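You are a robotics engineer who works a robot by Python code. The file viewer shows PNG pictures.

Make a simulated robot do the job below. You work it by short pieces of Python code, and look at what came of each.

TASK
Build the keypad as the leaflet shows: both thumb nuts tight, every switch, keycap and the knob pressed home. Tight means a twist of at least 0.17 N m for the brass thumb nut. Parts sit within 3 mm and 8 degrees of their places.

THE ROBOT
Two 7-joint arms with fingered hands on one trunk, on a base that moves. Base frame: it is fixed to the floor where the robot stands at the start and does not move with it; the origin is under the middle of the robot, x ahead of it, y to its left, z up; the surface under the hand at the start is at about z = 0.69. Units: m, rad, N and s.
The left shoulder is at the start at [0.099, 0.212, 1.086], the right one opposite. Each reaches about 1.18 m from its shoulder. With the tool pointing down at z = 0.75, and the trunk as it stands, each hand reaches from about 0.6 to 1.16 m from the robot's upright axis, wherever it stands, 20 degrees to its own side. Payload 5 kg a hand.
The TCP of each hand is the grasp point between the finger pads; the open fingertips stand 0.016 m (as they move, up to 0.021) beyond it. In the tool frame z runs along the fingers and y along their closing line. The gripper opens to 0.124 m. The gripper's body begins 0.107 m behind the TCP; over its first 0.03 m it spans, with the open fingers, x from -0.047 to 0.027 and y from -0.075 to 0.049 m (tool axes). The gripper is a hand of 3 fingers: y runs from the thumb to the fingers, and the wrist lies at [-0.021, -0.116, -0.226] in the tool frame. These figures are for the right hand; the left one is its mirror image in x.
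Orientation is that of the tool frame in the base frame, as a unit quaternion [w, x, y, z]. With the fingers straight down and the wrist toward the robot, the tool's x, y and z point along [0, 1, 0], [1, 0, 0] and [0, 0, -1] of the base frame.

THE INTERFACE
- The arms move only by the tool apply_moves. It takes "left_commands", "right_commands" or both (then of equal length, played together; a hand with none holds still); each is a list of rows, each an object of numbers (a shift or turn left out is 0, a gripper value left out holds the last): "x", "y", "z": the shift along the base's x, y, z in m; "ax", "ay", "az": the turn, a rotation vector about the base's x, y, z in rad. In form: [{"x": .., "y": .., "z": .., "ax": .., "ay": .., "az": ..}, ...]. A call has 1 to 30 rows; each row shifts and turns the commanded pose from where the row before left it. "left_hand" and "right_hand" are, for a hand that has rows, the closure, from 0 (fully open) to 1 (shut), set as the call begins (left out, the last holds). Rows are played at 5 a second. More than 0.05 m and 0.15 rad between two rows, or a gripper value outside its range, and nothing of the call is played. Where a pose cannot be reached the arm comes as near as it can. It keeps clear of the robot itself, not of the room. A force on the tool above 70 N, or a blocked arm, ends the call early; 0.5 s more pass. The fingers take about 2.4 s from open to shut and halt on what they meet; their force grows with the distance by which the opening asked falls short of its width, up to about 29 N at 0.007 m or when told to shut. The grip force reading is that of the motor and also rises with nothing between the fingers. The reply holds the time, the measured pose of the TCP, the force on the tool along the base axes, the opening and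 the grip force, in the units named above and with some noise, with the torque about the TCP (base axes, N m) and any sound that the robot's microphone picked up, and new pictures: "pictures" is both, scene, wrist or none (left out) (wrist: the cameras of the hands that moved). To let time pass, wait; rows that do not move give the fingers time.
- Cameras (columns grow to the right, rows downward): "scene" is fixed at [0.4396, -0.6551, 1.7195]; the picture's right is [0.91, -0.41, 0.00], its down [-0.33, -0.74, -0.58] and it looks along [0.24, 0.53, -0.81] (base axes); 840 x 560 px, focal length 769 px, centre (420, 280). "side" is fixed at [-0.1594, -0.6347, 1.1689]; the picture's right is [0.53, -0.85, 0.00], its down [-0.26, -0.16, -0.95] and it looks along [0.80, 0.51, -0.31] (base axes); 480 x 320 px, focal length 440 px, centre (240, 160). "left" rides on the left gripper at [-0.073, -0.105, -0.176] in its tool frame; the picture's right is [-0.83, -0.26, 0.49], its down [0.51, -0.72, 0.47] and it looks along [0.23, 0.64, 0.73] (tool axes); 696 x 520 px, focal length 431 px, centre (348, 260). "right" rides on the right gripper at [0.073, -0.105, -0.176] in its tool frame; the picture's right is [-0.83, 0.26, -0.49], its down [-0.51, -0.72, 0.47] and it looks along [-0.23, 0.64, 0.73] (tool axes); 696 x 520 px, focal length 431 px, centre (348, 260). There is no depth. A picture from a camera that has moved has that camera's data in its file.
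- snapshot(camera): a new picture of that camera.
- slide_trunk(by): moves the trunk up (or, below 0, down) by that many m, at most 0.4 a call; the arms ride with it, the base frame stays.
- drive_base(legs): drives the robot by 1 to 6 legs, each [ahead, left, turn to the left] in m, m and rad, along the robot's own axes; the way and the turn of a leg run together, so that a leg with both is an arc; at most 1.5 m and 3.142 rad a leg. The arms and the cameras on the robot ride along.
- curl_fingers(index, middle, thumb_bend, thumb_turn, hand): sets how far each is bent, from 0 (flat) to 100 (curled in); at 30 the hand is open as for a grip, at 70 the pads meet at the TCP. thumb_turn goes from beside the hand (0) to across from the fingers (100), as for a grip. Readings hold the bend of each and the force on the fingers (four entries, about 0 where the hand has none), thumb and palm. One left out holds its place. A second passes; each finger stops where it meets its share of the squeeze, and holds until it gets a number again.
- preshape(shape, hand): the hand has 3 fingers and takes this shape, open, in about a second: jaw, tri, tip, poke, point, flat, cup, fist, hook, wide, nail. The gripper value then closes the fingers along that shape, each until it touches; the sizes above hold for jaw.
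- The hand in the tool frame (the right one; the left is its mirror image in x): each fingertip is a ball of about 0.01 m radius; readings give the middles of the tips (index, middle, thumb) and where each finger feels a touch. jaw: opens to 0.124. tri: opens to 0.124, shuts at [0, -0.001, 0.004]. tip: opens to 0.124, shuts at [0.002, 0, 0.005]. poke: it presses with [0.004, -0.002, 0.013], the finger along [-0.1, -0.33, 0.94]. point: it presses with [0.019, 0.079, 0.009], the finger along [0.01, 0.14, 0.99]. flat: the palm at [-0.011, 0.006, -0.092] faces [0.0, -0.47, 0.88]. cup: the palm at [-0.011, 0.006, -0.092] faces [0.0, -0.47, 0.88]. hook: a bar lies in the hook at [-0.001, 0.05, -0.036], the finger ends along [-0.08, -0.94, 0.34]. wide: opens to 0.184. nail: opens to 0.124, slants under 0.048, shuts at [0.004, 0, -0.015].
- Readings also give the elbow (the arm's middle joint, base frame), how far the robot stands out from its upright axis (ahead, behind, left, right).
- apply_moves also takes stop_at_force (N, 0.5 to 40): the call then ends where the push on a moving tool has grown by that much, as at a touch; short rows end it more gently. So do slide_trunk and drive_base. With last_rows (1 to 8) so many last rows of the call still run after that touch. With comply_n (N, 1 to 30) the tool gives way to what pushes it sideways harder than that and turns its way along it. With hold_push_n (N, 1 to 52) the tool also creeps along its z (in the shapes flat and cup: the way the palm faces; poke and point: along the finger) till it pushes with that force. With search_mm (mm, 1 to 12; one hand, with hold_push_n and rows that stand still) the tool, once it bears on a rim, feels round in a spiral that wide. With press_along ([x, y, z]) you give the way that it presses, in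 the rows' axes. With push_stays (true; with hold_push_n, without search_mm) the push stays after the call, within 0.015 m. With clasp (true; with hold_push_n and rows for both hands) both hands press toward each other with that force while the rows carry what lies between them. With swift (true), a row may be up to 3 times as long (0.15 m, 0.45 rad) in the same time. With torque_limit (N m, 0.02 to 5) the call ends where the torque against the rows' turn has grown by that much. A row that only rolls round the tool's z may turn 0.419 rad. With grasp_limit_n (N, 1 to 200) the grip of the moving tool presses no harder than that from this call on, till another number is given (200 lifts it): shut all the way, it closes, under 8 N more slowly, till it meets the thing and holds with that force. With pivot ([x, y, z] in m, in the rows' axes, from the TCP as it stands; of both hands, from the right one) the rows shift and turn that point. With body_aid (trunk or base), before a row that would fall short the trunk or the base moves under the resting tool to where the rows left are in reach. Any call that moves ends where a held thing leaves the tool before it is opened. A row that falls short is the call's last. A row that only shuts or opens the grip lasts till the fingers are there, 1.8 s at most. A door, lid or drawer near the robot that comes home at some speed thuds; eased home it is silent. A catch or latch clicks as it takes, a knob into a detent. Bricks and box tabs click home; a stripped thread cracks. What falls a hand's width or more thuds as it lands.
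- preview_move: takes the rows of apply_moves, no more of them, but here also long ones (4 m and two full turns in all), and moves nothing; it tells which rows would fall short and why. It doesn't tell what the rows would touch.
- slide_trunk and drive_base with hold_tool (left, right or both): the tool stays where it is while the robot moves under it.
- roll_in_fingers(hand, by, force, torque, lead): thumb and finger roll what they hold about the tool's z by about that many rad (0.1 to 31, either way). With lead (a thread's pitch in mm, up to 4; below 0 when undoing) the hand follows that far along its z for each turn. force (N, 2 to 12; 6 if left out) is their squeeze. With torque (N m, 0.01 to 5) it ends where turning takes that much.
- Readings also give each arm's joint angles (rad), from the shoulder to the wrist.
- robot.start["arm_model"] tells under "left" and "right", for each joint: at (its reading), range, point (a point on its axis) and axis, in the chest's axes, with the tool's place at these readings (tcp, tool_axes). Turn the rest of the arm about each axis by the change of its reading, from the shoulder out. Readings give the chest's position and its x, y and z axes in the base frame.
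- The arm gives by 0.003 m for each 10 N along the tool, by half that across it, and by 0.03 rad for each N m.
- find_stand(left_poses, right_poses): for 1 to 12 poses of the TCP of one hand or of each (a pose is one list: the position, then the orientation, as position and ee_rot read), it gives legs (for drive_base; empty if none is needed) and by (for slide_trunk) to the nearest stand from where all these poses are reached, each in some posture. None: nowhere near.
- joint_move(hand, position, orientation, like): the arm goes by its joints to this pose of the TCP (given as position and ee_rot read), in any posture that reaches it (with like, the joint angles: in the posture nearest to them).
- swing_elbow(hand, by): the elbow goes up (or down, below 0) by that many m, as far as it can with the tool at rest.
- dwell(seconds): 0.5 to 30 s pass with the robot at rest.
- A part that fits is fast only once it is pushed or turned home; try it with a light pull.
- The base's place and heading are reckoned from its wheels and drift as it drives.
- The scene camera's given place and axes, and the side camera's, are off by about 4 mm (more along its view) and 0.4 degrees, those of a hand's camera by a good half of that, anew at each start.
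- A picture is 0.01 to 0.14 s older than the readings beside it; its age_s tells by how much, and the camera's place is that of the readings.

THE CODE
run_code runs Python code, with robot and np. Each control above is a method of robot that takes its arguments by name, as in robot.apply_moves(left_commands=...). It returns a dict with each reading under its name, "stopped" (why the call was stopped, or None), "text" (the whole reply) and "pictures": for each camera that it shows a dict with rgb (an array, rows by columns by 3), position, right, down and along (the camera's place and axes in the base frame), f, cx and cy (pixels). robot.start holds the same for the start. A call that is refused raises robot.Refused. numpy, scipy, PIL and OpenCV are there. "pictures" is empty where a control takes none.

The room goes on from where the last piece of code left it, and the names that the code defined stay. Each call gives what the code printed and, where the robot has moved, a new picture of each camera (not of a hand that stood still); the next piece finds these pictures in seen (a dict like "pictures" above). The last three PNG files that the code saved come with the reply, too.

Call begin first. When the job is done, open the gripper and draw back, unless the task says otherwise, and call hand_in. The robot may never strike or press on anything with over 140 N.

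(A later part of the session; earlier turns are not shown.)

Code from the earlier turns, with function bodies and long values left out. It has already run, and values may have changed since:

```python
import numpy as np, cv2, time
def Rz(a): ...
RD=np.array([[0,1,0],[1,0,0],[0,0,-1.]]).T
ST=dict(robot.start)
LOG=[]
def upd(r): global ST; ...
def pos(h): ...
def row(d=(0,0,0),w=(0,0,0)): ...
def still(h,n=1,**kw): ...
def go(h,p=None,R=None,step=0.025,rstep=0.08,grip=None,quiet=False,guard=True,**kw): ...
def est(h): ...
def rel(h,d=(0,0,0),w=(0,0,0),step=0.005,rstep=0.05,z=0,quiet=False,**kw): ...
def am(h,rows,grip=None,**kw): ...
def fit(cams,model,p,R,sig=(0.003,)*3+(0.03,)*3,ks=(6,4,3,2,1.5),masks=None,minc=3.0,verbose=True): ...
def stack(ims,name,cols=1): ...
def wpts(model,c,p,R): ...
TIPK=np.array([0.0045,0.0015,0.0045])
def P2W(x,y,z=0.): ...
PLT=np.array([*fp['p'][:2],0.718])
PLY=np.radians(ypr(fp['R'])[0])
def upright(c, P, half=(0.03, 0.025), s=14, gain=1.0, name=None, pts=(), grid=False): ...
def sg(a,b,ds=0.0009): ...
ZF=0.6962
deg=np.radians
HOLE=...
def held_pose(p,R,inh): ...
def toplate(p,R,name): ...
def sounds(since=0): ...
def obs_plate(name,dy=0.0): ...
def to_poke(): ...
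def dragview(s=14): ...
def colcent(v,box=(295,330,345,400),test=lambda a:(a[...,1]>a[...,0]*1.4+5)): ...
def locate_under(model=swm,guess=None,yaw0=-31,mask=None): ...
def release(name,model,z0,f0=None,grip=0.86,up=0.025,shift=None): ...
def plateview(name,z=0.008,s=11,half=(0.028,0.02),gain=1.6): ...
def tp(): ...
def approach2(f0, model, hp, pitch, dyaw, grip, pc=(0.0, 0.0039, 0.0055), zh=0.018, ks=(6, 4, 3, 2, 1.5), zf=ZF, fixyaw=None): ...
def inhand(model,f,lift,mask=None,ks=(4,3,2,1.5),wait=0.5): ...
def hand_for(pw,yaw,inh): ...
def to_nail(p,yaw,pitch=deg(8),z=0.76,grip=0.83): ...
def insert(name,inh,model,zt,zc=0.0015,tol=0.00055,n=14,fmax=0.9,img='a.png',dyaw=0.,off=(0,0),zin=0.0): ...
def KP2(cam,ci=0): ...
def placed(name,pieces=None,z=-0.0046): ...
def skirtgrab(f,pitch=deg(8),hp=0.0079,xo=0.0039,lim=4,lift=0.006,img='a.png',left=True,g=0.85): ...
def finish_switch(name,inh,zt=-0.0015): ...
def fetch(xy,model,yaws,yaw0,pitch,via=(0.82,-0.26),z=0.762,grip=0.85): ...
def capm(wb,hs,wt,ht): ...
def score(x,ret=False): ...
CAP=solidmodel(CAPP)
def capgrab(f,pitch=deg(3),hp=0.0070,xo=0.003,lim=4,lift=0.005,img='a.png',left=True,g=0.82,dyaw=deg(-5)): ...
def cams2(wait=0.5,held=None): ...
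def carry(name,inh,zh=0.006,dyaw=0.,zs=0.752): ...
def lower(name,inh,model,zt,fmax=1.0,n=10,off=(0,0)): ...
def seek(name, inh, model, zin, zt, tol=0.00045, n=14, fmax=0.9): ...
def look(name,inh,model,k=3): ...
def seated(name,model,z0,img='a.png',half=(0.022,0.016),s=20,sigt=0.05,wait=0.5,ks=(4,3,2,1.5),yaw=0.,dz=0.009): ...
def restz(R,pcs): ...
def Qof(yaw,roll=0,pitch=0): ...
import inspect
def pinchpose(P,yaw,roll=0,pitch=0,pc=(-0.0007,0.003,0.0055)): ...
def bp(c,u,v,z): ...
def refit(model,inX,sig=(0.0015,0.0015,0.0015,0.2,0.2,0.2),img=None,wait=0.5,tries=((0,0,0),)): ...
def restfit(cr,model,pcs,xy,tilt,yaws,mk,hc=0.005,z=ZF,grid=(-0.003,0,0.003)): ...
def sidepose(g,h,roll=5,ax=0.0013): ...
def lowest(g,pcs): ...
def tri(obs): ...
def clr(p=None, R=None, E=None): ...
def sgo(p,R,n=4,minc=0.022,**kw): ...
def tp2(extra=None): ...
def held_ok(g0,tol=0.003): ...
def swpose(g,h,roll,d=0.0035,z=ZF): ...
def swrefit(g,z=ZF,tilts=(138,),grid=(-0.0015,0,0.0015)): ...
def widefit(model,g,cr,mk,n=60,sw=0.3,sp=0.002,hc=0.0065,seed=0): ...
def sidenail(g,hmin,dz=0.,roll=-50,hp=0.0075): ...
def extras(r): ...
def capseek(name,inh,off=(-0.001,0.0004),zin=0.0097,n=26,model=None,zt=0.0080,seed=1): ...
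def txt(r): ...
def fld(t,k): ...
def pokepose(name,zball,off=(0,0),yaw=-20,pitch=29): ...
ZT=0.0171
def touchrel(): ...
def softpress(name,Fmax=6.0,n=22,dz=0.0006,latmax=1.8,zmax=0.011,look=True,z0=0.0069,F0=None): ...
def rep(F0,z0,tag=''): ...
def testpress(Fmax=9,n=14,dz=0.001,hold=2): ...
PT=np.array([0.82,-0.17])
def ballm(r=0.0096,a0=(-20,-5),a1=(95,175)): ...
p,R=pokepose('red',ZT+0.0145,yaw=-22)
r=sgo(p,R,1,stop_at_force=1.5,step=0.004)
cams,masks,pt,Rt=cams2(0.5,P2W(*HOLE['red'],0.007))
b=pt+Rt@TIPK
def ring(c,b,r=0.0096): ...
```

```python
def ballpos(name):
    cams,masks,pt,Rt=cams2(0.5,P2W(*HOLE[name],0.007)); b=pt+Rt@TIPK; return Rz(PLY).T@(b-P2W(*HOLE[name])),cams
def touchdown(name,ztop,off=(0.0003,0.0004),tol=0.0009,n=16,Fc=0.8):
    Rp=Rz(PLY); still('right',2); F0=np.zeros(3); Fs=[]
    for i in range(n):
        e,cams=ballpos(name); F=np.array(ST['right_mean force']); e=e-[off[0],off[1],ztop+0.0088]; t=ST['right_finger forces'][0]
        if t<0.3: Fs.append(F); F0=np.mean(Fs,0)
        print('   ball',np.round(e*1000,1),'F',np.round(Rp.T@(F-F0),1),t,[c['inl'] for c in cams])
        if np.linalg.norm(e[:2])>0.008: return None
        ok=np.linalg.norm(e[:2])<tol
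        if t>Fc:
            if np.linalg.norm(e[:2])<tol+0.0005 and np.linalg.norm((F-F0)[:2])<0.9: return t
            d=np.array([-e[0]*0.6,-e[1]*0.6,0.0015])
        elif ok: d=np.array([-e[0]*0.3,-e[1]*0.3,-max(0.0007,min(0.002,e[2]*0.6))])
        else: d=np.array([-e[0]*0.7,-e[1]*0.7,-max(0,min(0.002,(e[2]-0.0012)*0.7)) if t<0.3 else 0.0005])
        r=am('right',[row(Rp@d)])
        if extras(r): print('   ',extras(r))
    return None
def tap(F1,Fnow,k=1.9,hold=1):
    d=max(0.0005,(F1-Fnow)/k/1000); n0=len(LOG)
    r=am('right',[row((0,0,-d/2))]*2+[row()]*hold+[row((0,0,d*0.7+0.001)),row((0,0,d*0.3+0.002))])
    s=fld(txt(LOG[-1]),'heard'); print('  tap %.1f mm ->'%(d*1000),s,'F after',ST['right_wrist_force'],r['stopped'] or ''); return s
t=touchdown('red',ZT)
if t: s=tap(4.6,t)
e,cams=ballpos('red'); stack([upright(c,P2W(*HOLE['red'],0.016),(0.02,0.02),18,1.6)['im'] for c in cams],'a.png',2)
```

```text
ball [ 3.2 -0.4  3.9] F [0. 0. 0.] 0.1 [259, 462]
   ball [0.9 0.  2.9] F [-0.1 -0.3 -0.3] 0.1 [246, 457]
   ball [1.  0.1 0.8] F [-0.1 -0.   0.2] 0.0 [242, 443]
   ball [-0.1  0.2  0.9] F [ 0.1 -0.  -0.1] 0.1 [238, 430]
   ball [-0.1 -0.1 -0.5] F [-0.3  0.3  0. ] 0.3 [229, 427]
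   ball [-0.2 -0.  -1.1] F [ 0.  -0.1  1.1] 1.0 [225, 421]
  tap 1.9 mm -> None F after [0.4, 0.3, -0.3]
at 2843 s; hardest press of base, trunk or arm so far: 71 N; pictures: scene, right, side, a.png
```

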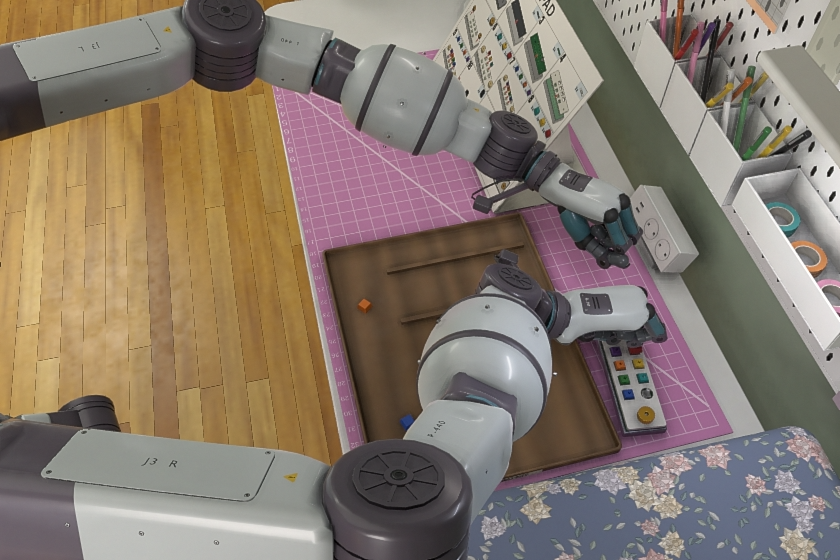

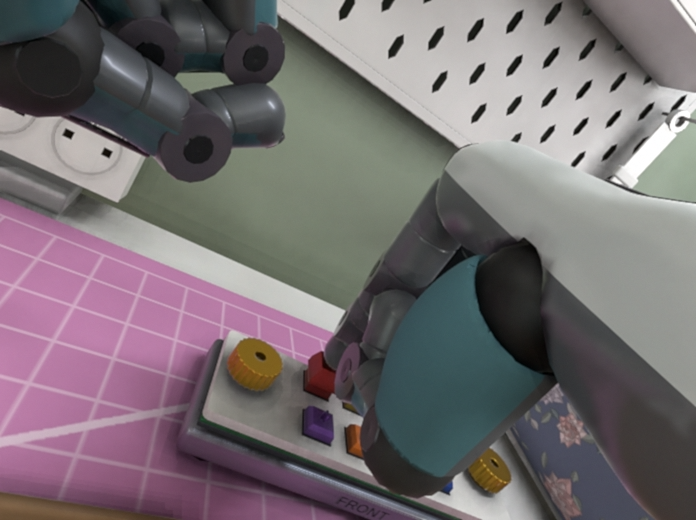

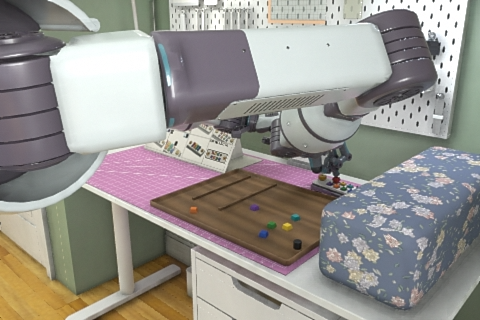

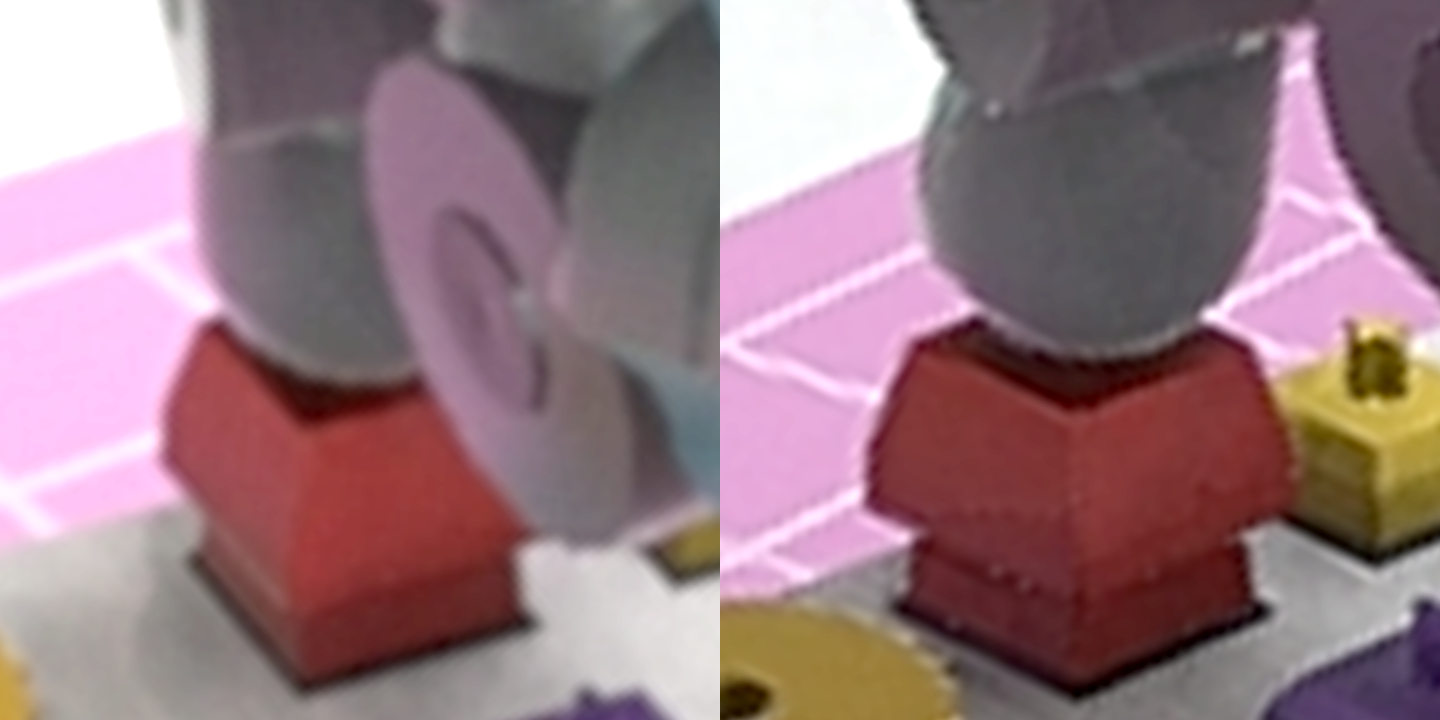

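```python
for F1 in (6.5,8.2):
    t=touchdown('red',ZT-0.0005,off=(0.0006,0.0007))
    if not t: break
    s=tap(F1,t)
    if s: break
rel('right',(0,0,0.012),step=0.004,quiet=True); f=seated('red',CAP,0.0068,img='a.png')
```

```text
ball [-1.4  0.3  1.3] F [0. 0. 0.] 0.0 [219, 433]
   ball [-0.5  0.3  1.4] F [-0.1  0.2 -0.1] 0.0 [226, 434]
   ball [-0.5  0.3  1.3] F [0.2 0.  0.1] 0.0 [228, 428]
   ball [-0.6 -0.7 -0.4] F [-0.6  0.1  1.2] 0.7 [220, 421]
   ball [0.4 0.2 0.5] F [ 0.1  0.4 -0.2] 0.1 [238, 429]
   ball [ 0.4  0.1 -0.2] F [-0.  -0.   0.2] 0.5 [228, 420]
   ball [ 0.   0.2 -0.7] F [-0.2  0.2  1.3] 1.2 [223, 411]
  tap 2.8 mm -> None F after [-0.1, -0.6, 0.4] 
   ball [-0.3  0.   2.5] F [0. 0. 0.] 0.1 [236, 444]
   ball [ 0.3 -0.1  0.9] F [-0.1  0.1  0.2] 0.1 [247, 426]
   ball [ 0.4 -0.2 -0.2] F [ 0.1 -0.1  0.3] 0.3 [226, 425]
   ball [ 0.3 -0.1 -0.7] F [-0.2 -0.1  0.9] 1.1 [226, 419]
  tap 3.7 mm -> None F after [0.0, 0.4, 0.3] 
  red sits at [-0.25 -0.17  6.73] [-1.2  1.4 -0.6] inl 156 173 plate [332, 482] [-0.2  0.5]
at 2859 s; hardest press of base, trunk or arm so far: 71 N; pictures: scene, right, side, a.png
```

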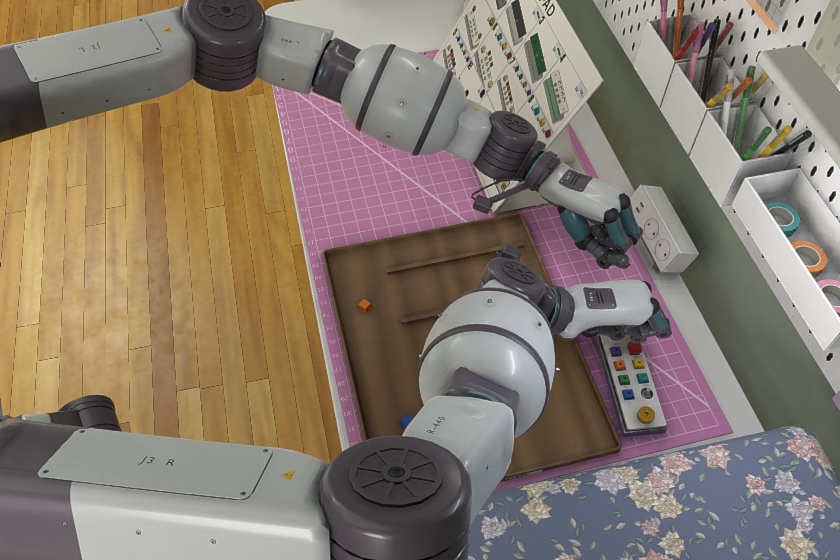

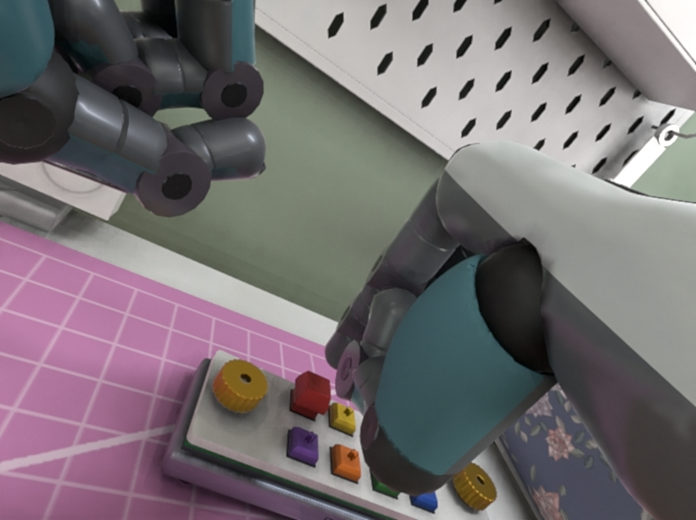

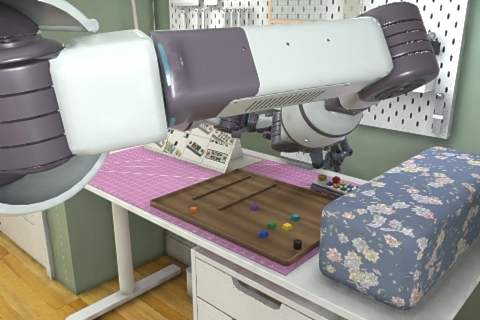

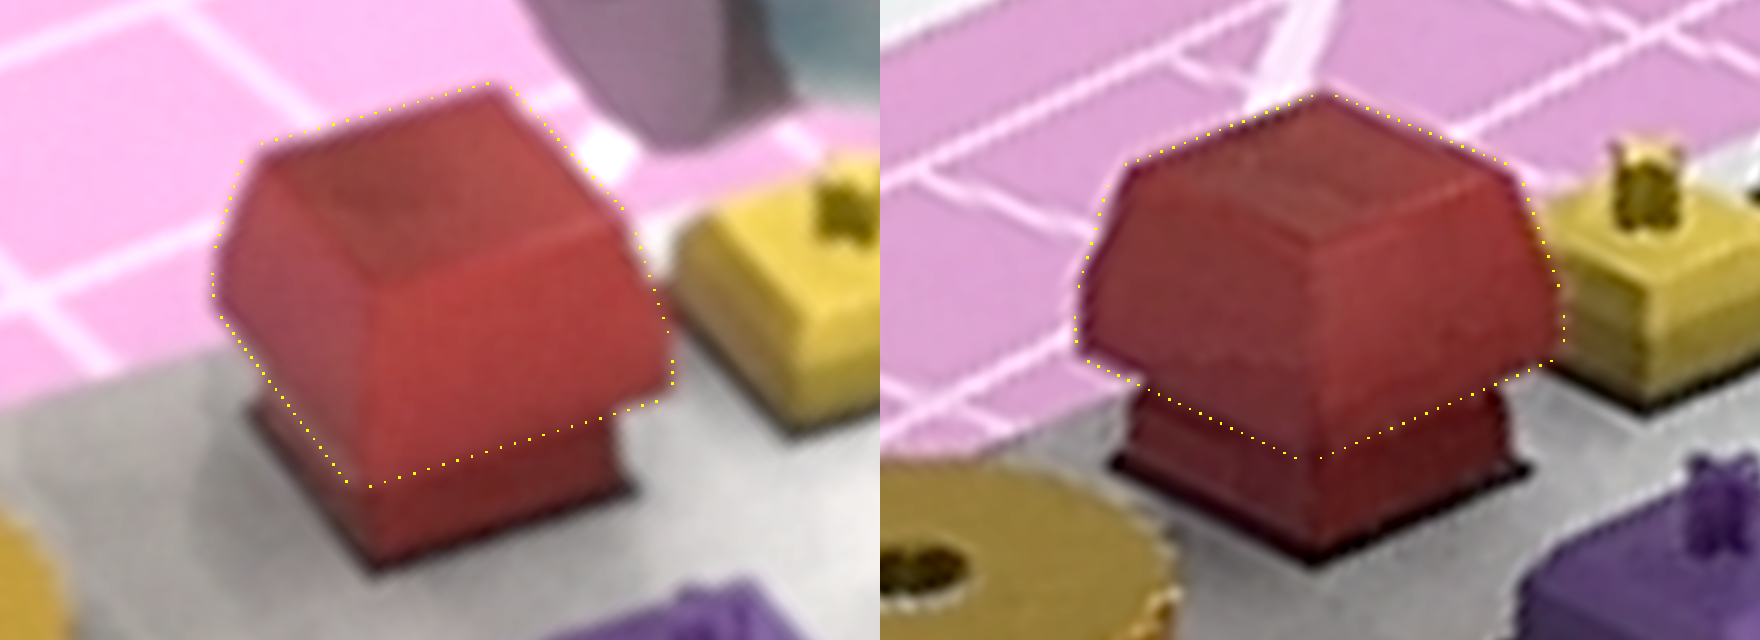

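```python
def handto(name,z,inX,tol=0.0006,n=6,zabove=0.0,grip=None):
    # servoes the by-hand place of a would-be held part to height z over the hole
    Rp=Rz(PLY)
    for i in range(n):
        cams,masks,pt,Rt=cams2(0.5,P2W(*HOLE[name],0.007)); e=Rp.T@(held_pose(pt,Rt,inX)[0]-P2W(*HOLE[name],z)); F=np.array(ST['right_mean force'])
        print('   hand off',np.round(e*1000,1),'F',np.round(F,1),ST['right_finger forces'][0],ST['right_finger forces'][4])
        if np.linalg.norm(e)>0.012 or F[2]>1.5: return False
        if np.abs(e[:2]).max()<tol and abs(e[2])<0.0007: return True
        rel('right',-Rp@e*0.75,step=0.002,quiet=True,stop_at_force=1.5)
    return True
def overcap(name,pitch=-1,hp=0.0062,g=0.82,z0=0.0068,xo=0.002):
    inX=dict(p=np.array([0.0003,xo,0.0055-hp]),yaw=deg(4),pitch=deg(pitch))
    p,R=hand_for(P2W(*HOLE[name],z0),PLY,inX)
    if ST['right_shape']!='nail':
        rel('right',(0,0,max(0,0.772-est('right')[2])),step=0.006,quiet=True)
        sgo([p[0],p[1],0.772],R,2); upd(robot.preshape(shape='nail',hand='right')); still('right',8,grip=g)
    sgo(p+[0,0,0.014],R,1,step=0.005,stop_at_force=2,grip=g)
    if handto(name,z0+0.010,inX,n=2) and handto(name,z0+0.003,inX,n=2) and handto(name,z0,inX): return inX
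def capsw(name,z0=0.0068,zs=-0.0046):
    cams,masks,pt,Rt=cams2(0.5,P2W(*HOLE[name],0.007))
    f=fit(cams,CAP,P2W(*HOLE[name],z0),Rz(PLY),sig=(0.0005,0.0005,0.0015,0.04,0.04,0.04),masks=masks,ks=(3,2,1.5),verbose=False)
    print('   cap',*toplate(f['p'],f['R'],name),f['inl'],f['n'],'F',np.round(Rz(PLY).T@ST['right_mean force'],1),'gap',ST['right_finger_gap'],ST['right_finger forces'][0],ST['right_finger forces'][4],'hand z %.1f'%((pt[2]-PLT[2])*1000))
    return upright(cams[1],P2W(*HOLE[name],0.009),(0.02,0.016),15,1.6)['im'],f
n0=len(LOG); inX=overcap('red'); ims=[]
if inX:
    ims.append(capsw('red')[0]); still('right',3,grip=0.86)
    r=still('right',8,grip=1.0,grasp_limit_n=1.5); ims.append(capsw('red')[0])
    for i in range(3):
        r=am('right',[row((0,0,0.0008))]); im,f=capsw('red'); ims.append(im)
        if ST['right_mean force'][2]<-0.9 or f['p'][2]-PLT[2]>0.0085: break
    stack(ims,'a.png',3)
print(sounds(n0))
```

```text
stage 1 gap to cover 0.123 table 0.193 bin 0.197 elbow [0.4981, -0.4689, 1.137] 
  stage 2 gap to cover 0.145 table 0.230 bin 0.138 elbow [0.5093, -0.4482, 1.1407] 
  stage 1 gap to cover 0.122 table 0.197 bin 0.140 elbow [0.5129, -0.4498, 1.1289] 
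   hand off [ 1.1 -2.   2. ] F [-0.  -0.2  0.1] 0.1 0.1
   hand off [ 0.6 -0.2  0.8] F [-0.1  0.2 -0. ] 0.1 0.0
   hand off [-0.3 -0.1  6.7] F [ 0.  -0.3  0. ] 0.0 0.1
   hand off [-0.4 -0.2  1.4] F [-0.2 -0.1 -0.3] 0.1 0.1
   hand off [0.3 0.7 3.1] F [-0.1 -0.   0.3] 0.0 0.0
   hand off [-0.  -1.2  0.8] F [-0.2  0.   0.1] 0.0 0.0
   hand off [-0.3  0.1  0.7] F [ 0.1  0.  -0.2] 0.0 0.0
   cap [-0.65  0.23  7.07] [1.1 0.2 0.4] 102 134 F [-0.1 -0.4 -0.1] gap 0.0239 0.0 0.1 hand z 8.1
   cap [-0.24  0.29  7.64] [-2.4 -0.8  1.4] 56 98 F [0.3 0.  0.7] gap 0.0094 1.5 0.9 hand z 8.5
   cap [-0.6   0.08  7.56] [-2.3 -2.5  2.4] 50 109 F [-0.2 -0.  -0.2] gap 0.0093 0.8 0.9 hand z 9.5
   cap [-0.51  0.03  7.43] [-2.6 -1.8  2.6] 62 116 F [ 0.  -0.   0.4] gap 0.0093 0.8 0.9 hand z 9.5
   cap [-0.26 -0.87  5.5 ] [-1.3 -1.   0.7] 68 124 F [ 0.1 -0.3 -0.1] gap 0.0093 0.8 0.9 hand z 10.5
[]
at 2884 s; hardest press of base, trunk or arm so far: 71 N; pictures: scene, right, side, a.png
```

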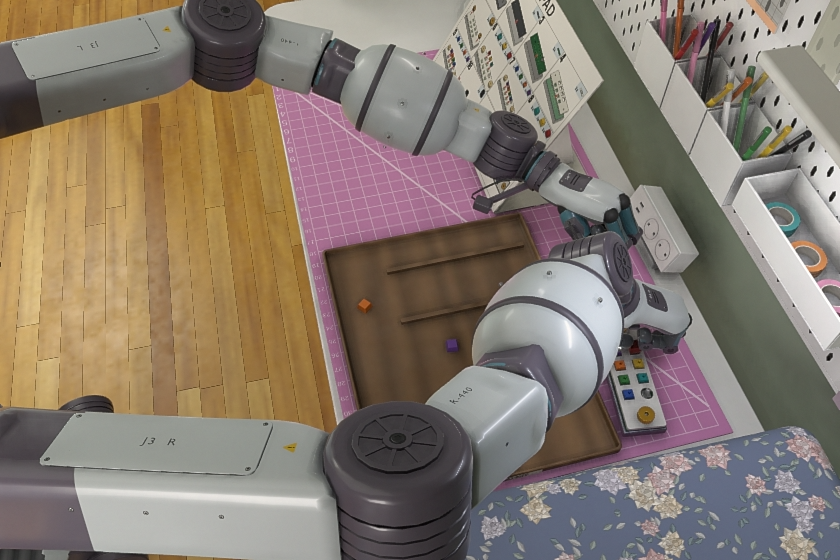

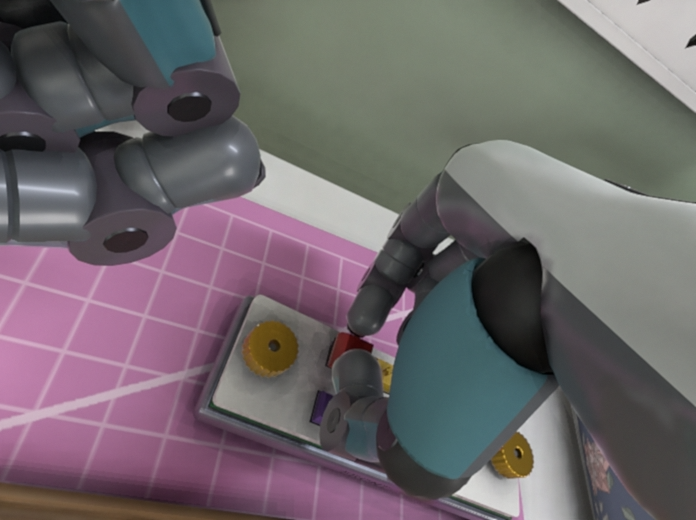

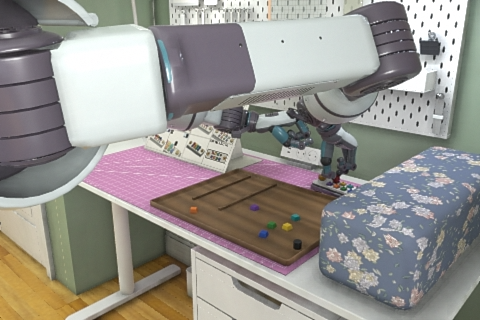

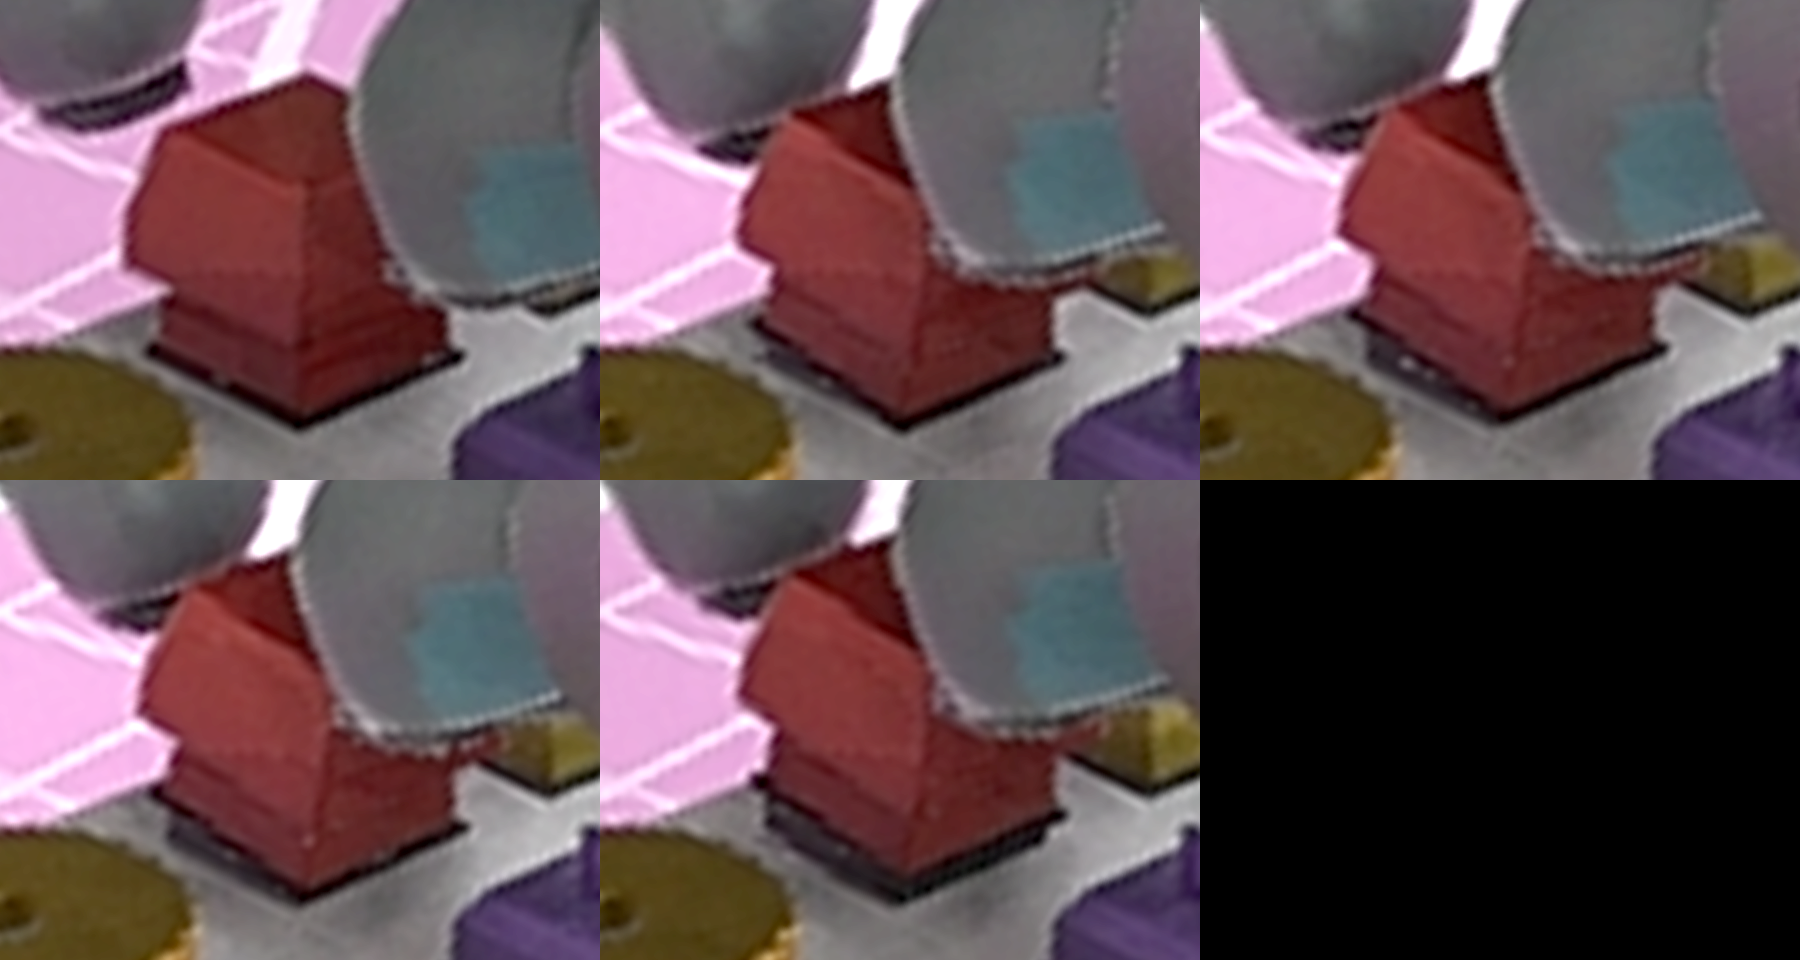

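```python
n0=len(LOG)
rel('right',(0,0,-0.002),step=0.001,quiet=True); still('right',4,grip=0.82); im0,f=capsw('red')
rel('right',(0,0,0.03),step=0.004,quiet=True); f=seated('red',CAP,0.0068,img=None)
def topoke(name,yaw=-22,pitch=29,zt=None):
    zt=zt or ZT; to_poke()
    p,R=pokepose(name,zt+0.03,yaw=yaw,pitch=pitch); r=sgo(p,R,2,stop_at_force=2.5,step=0.01,rstep=0.06)
    if r: p,R=pokepose(name,zt+0.0145,off=(-0.002,0.0005),yaw=yaw,pitch=pitch); r=sgo(p,R,1,stop_at_force=1.5,step=0.004)
    return r
def steady(name,Fmax=4.2,n=6,dz=0.0007):
    Rp=Rz(PLY); s=None
    for i in range(n):
        r=am('right',[row((0,0,-dz)),row(),row()]); s=fld(txt(LOG[-1]),'heard'); F=np.array(ST['right_mean force'])
        print('   F',np.round(Rp.T@F,1),ST['right_finger forces'][0],'tip',np.round(np.array(ST['right_fingertips'][0])*1000,1),'touch',touchrel(),s or '')
        if s or max(F[2],ST['right_finger forces'][0])>Fmax or np.linalg.norm(F[:2])>1.8: break
    r=am('right',[row((0,0,0.003))]*2); s2=fld(txt(LOG[-1]),'heard')
    if s2: print('   on lifting:',s2)
    return s,s2
if abs(f['p'][2]-PLT[2]-0.0069)<0.0007 and topoke('red'):
    t=touchdown('red',ZT-0.0005,off=(0.0006,0.0007))
    if t: print(steady('red'))
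rel('right',(0,0,0.012),step=0.004,quiet=True); f=seated('red',CAP,0.0068,img='a.png'); print(sounds(n0))
```

```text
cap [-0.69  0.21  7.13] [0.8 0.5 0.4] 108 130 F [-0.2 -0.1  0. ] gap 0.0204 0.0 0.0 hand z 9.1
  red sits at [-0.81  0.26  7.12] [0.3 1.2 0.4] inl 160 164 plate [175, 502] [-0.2  0.5]
  stage 1 gap to cover 0.117 table 0.184 bin 0.198 elbow [0.5019, -0.4661, 1.1334] 
  stage 2 gap to cover 0.090 table 0.140 bin 0.250 elbow [0.4976, -0.4757, 1.1201] 
  stage 1 gap to cover 0.080 table 0.124 bin 0.256 elbow [0.5018, -0.4743, 1.1095] 
   ball [-0.1 -1.8  5.2] F [0. 0. 0.] 0.1 [258, 468]
   ball [-0.3 -0.4  3.7] F [ 0.1 -0.2  0. ] 0.0 [249, 458]
   ball [-0.7  0.2  2.6] F [-0.2  0.  -0. ] 0.1 [247, 435]
   ball [0.2 0.2 0.6] F [ 0.2  0.2 -0.3] 0.1 [242, 427]
   ball [-0.8  0.4 -0.2] F [0.5 0.4 0.5] 0.5 [230, 416]
   ball [-0.1 -0.6 -0.7] F [0.1 0.5 1.5] 1.4 [232, 415]
   F [0.9 0.3 2.4] 2.2 tip [4.  1.1 3.9] touch [-0.5  0.7 -8.7] 
   F [ 0.7 -0.2  2.5] 2.9 tip [4.6 1.8 3.9] touch [-1.3  1.5 -8.2] 
   F [-0.2  0.4  3.8] 3.7 tip [4.  0.3 4.6] touch [ 1.   0.6 -6.7] 
   F [0.  0.3 3.3] 3.8 tip [4.  0.3 4.6] touch [ 1.3 -0.9 -6.3] 
   F [-0.5  0.3  4.7] 5.4 tip [4.  0.3 4.6] touch [ 0.3 -0.  -6. ] 
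(None, None)
  red sits at [-0.27 -0.26  6.75] [-0.6  1.4 -0. ] inl 151 171 plate [315, 481] [-0.3  0.5]
[]
at 2910 s; hardest press of base, trunk or arm so far: 71 N; pictures: scene, right, side, a.png
```

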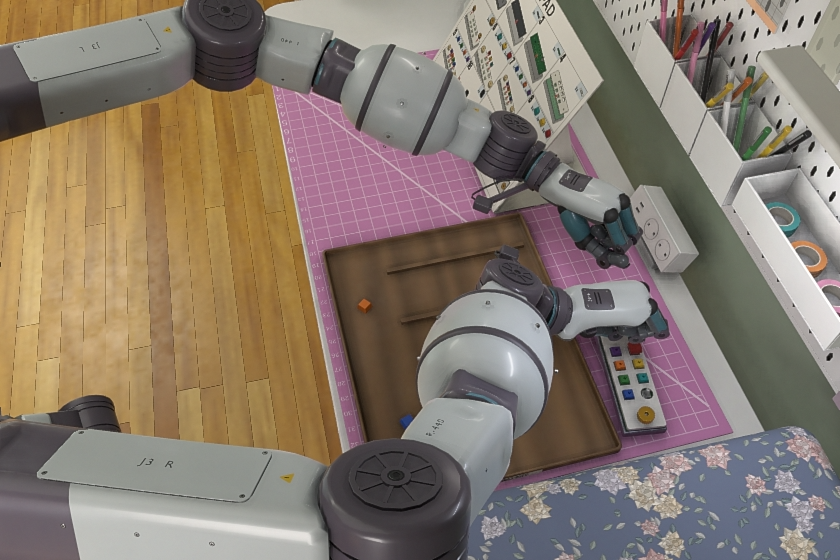

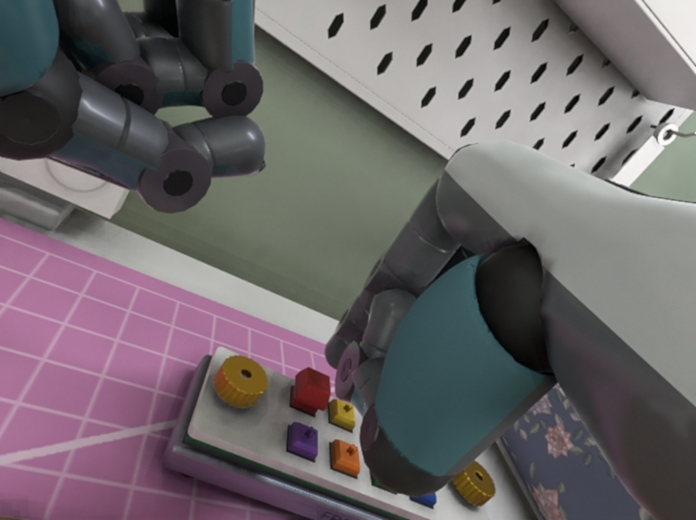

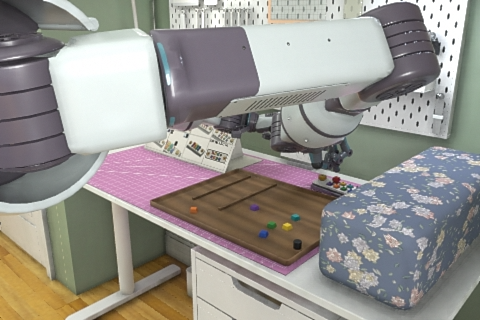

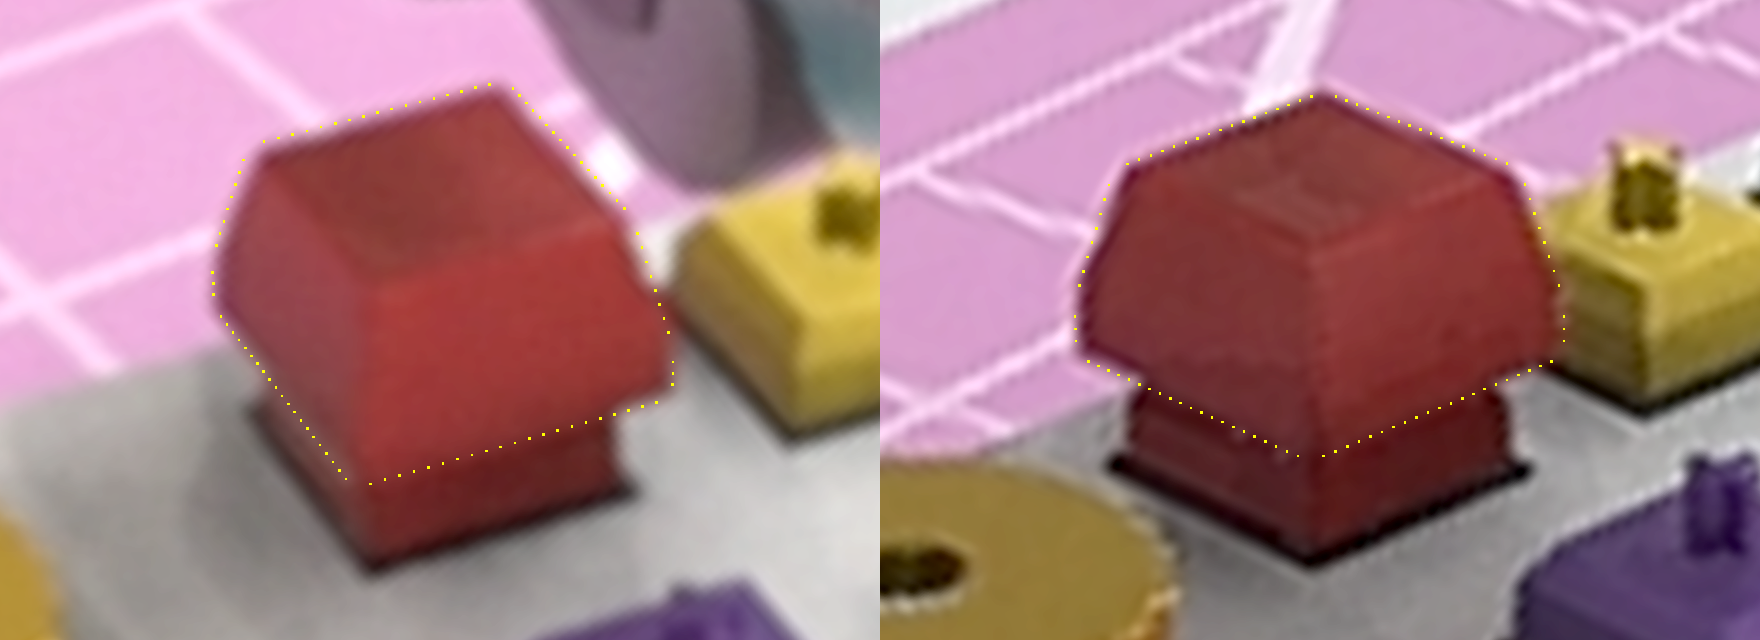

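```python
for i in [i for i,r in enumerate(LOG) if 'heard: snap' in txt(r)]:
    js=[j for j in range(i-4,i+1) if fld(txt(LOG[j]),'right_mean force')]
    print(i,[(eval(fld(txt(LOG[j]),'right_mean force'))[2],eval(fld(txt(LOG[j]),'right_finger forces'))[0]) for j in js])
n0=len(LOG)
p,R=pokepose('red',ZT+0.0135,off=(-0.002,0.0005),yaw=-22); r=sgo(p,R,1,stop_at_force=1.5,step=0.004)
t=touchdown('red',ZT-0.0005,off=(0.0006,0.0007))
if t: print(steady('red',Fmax=11,n=11,dz=0.0009))
rel('right',(0,0,0.012),step=0.004,quiet=True); f=seated('red',CAP,0.0068,img='a.png'); print(sounds(n0))
```

```text
1589 [(-0.16, 0.0), (-0.02, 0.0), (1.15, 0.7), (1.57, 1.4), (3.22, 3.4)]
1615 [(0.49, 0.6), (1.22, 1.3), (1.88, 1.9), (2.02, 2.2), (4.04, 3.7)]
1706 [(-0.35, 0.0), (0.5, 0.0), (0.65, 0.2), (1.18, 0.9), (2.21, 2.3)]
1851 [(0.18, 0.0), (0.01, 0.1), (0.67, 1.0), (2.8, 2.6), (3.46, 3.4)]
1957 [(0.12, 0.1), (0.0, 0.0), (0.68, 0.6), (1.66, 1.5), (3.25, 3.0)]
2033 [(0.2, 0.0), (0.44, 0.2), (0.98, 1.4), (1.73, 2.1), (3.84, 3.3)]
2104 [(-0.26, 0.1), (0.06, 0.1), (0.5, 0.4), (1.04, 1.2), (2.82, 3.0)]
2173 [(0.37, 0.4), (0.56, 0.5), (1.05, 1.2), (1.76, 1.7), (3.13, 3.2)]
2588 [(-0.13, 0.4), (0.28, 0.3), (0.58, 1.0), (1.3, 1.8), (3.7, 3.5)]
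2688 [(1.92, 1.9), (1.96, 2.0), (2.93, 2.7), (3.84, 5.9), (8.95, 9.3)]
  stage 1 gap to cover 0.080 table 0.123 bin 0.257 elbow [0.5025, -0.4734, 1.11] 
   ball [-0.  -1.9  4.9] F [0. 0. 0.] 0.1 [265, 463]
   ball [ 0.1 -0.7  2.4] F [-0.  -0.2  0.2] 0.0 [255, 448]
   ball [0.2 0.1 1. ] F [0.2 0.3 0.1] 0.0 [242, 435]
   ball [0.1 0.1 0.1] F [0.2 0.1 0.5] 0.4 [236, 428]
   ball [ 0.   0.1 -0.3] F [0.2 0.2 0.3] 0.7 [238, 426]
   ball [ 0.1  0.  -0.8] F [0.1 0.3 1.7] 1.5 [234, 421]
   F [0.4 0.4 1.7] 2.2 tip [4.3 0.7 4.1] touch [ 0.6 -0.1 -8.3] 
   F [ 0.2 -0.1  4.8] 4.5 tip [4.3 0.7 4.1] touch [ 1.   0.7 -7.6] 
   F [-0.  -0.1  5.2] 5.0 tip [4.8 0.7 3.7] touch [ 1.   0.1 -6.9] 
   F [-0.3  0.9  6.5] 5.9 tip [3.6 2.2 4. ] touch [ 0.2  0.4 -7.5] 
   F [-1.2 -0.2  6.6] 6.6 tip [3.6 3.  4. ] touch [ 0.3  0.4 -7.9] 
   F [-2.7 -0.4  7.4] 7.4 tip [4.3 2.9 5.2] touch [ 0.3 -0.6 -6.1] 
(None, None)
  red sits at [ 0.24 -0.25  6.72] [0.2 1.4 0.5] inl 146 163 plate [302, 472] [-0.3  0.6]
[]
at 2925 s; hardest press of base, trunk or arm so far: 71 N; pictures: scene, side, a.png
```

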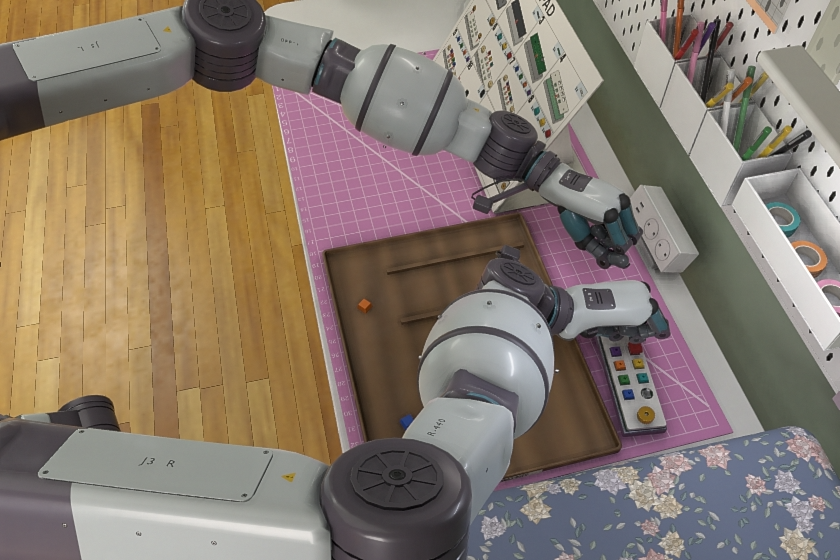

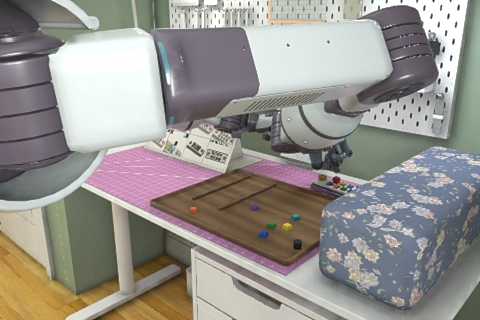

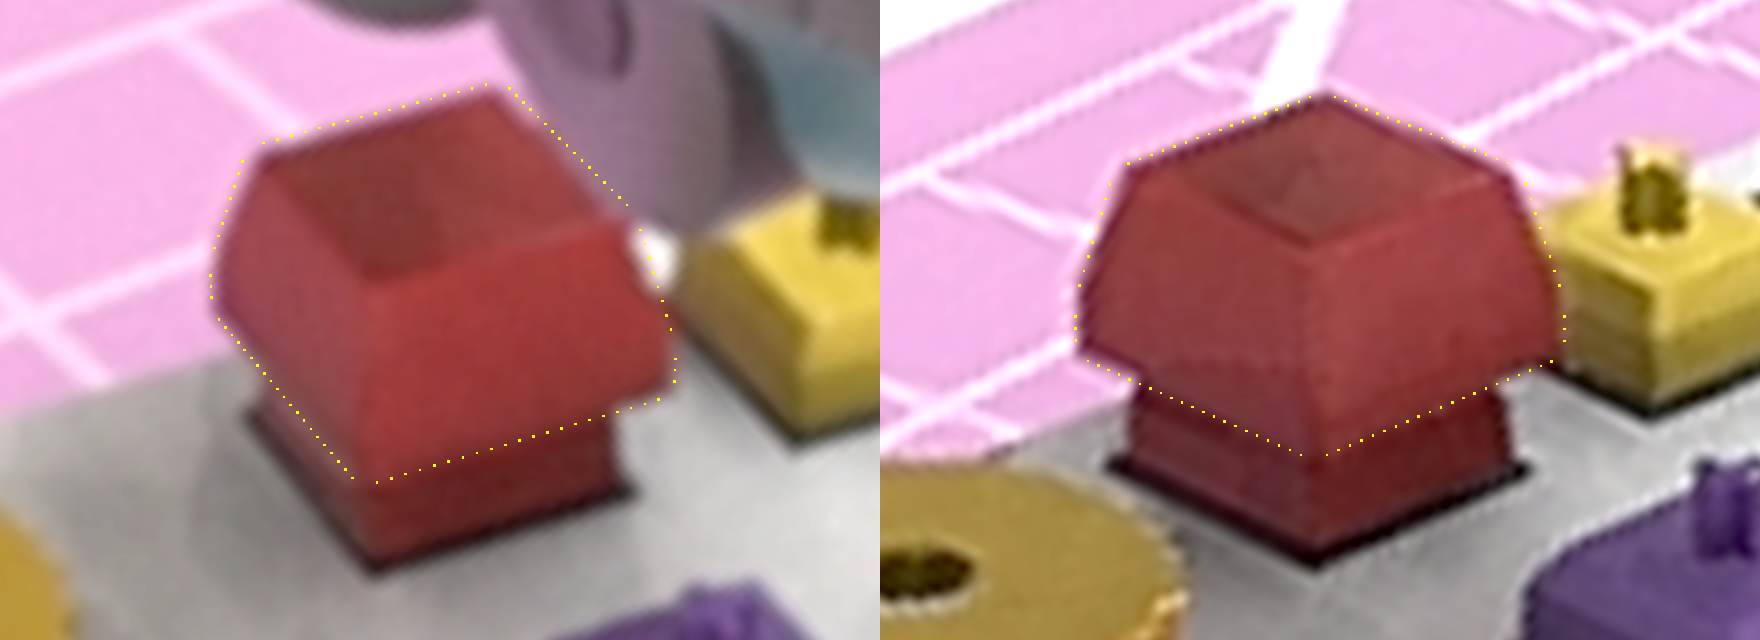

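```python
def steady(name,Fmax=4.2,n=6,dz=0.0007,latmax=2.5,ff=0.0):
    Rp=Rz(PLY); s=None; F=np.zeros(3)
    for i in range(n):
        lat=np.clip(F[:2]*0.0004*(np.abs(F[:2])>0.7),-0.0009,0.0009)+(Rp@[ff*dz,0,0])[:2]
        r=am('right',[row((*lat,-dz if np.linalg.norm(F[:2])<0.6*latmax else 0)),row(),row()]); s=fld(txt(LOG[-1]),'heard'); F=np.array(ST['right_mean force'])
        print('   F',np.round(Rp.T@F,1),ST['right_finger forces'][0],'tip',np.round(np.array(ST['right_fingertips'][0])*1000,1),'touch',touchrel(),s or '')
        if s or max(F[2],ST['right_finger forces'][0])>Fmax or np.linalg.norm(F[:2])>latmax: break
    r=am('right',[row((0,0,0.004))]*3); s2=fld(txt(LOG[-1]),'heard')
    if s2: print('   on lifting:',s2)
    return s,s2
n0=len(LOG)
p,R=pokepose('red',ZT+0.0135,off=(-0.002,0.0005),yaw=-22); r=sgo(p,R,1,stop_at_force=1.5,step=0.004)
t=touchdown('red',ZT-0.0005,off=(0.0003,0.0007))
if t: print(steady('red',Fmax=15,n=14,dz=0.0012,latmax=3.5,ff=-0.15))
rel('right',(0,0,0.008),step=0.004,quiet=True); f=seated('red',CAP,0.0068,img='a.png'); print(sounds(n0))
```

```text
stage 1 gap to cover 0.081 table 0.123 bin 0.257 elbow [0.5013, -0.4706, 1.112] 
   ball [-0.4 -1.4  3. ] F [0. 0. 0.] 0.1 [233, 452]
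   ball [ 0.7 -0.5  1. ] F [-0.1 -0.1  0.4] 0.1 [232, 433]
   ball [ 0.6 -0.5  1. ] F [-0.2  0.2 -0.1] 0.0 [240, 430]
   ball [ 0.7 -0.6  0. ] F [ 0.1 -0.   0. ] 0.2 [233, 428]
   ball [ 0.7 -0.5  0. ] F [-0.1 -0.2 -0.2] 0.2 [238, 425]
   ball [-0.6 -0.4 -0.3] F [ 0.6 -0.4  0.5] 0.8 [240, 424]
   ball [ 0.5 -0.5 -0.9] F [ 0.3 -0.1  1.4] 1.8 [244, 413]
   F [ 0.8 -0.4  3. ] 3.2 tip [4.6 0.6 4.4] touch [ 1.2 -0.4 -7.4] 
   F [ 0.7 -0.5  3.6] 3.6 tip [4.6 0.6 4.4] touch [ 1.  -0.9 -7.2] 
   F [0.8 0.8 4.9] 5.1 tip [3.8 1.8 3.7] touch [ 0.5  0.8 -8.7] 
  (resync right [ 1.3 -1.3  4.3] [ 0.002 -0.005  0.002] )
   F [ 2.  -0.7  7.5] 6.8 tip [3.8 1.3 4.6] touch [ 2.4  1.5 -7. ] 
   F [0.8 0.2 7.9] 8.0 tip [4.6 0.8 4.1] touch [-0.3  1.2 -7.5] 
   F [-0.8 -0.7 11. ] 11.7 tip [4.6 0.8 4.1] touch [ 0.2 -1.3 -6.7] 
   F [-0.3  0.2 11.4] 11.4 tip [4.  0.7 3.8] touch [ 0.6 -0.2 -7.1] 
   F [-0.3  0.2 12.9] 12.6 tip [4.6 2.7 3.7] touch [ 1.1 -0.6 -8. ] 
   F [-0.1 -0.3 16. ] 16.0 tip [4.6 2.7 3.7] touch [ 5.6 -0.6 -7.7] 
  (resync right [-1.8 -1.3 -7.6] [0.001 0.007 0.001] )
(None, None)
  red sits at [ 0.06 -0.46  6.63] [0.3 1.1 0.3] inl 135 154 plate [266, 479] [-0.3  0.5]
[]
at 2943 s; hardest press of base, trunk or arm so far: 71 N; pictures: scene, right, side, a.png
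```

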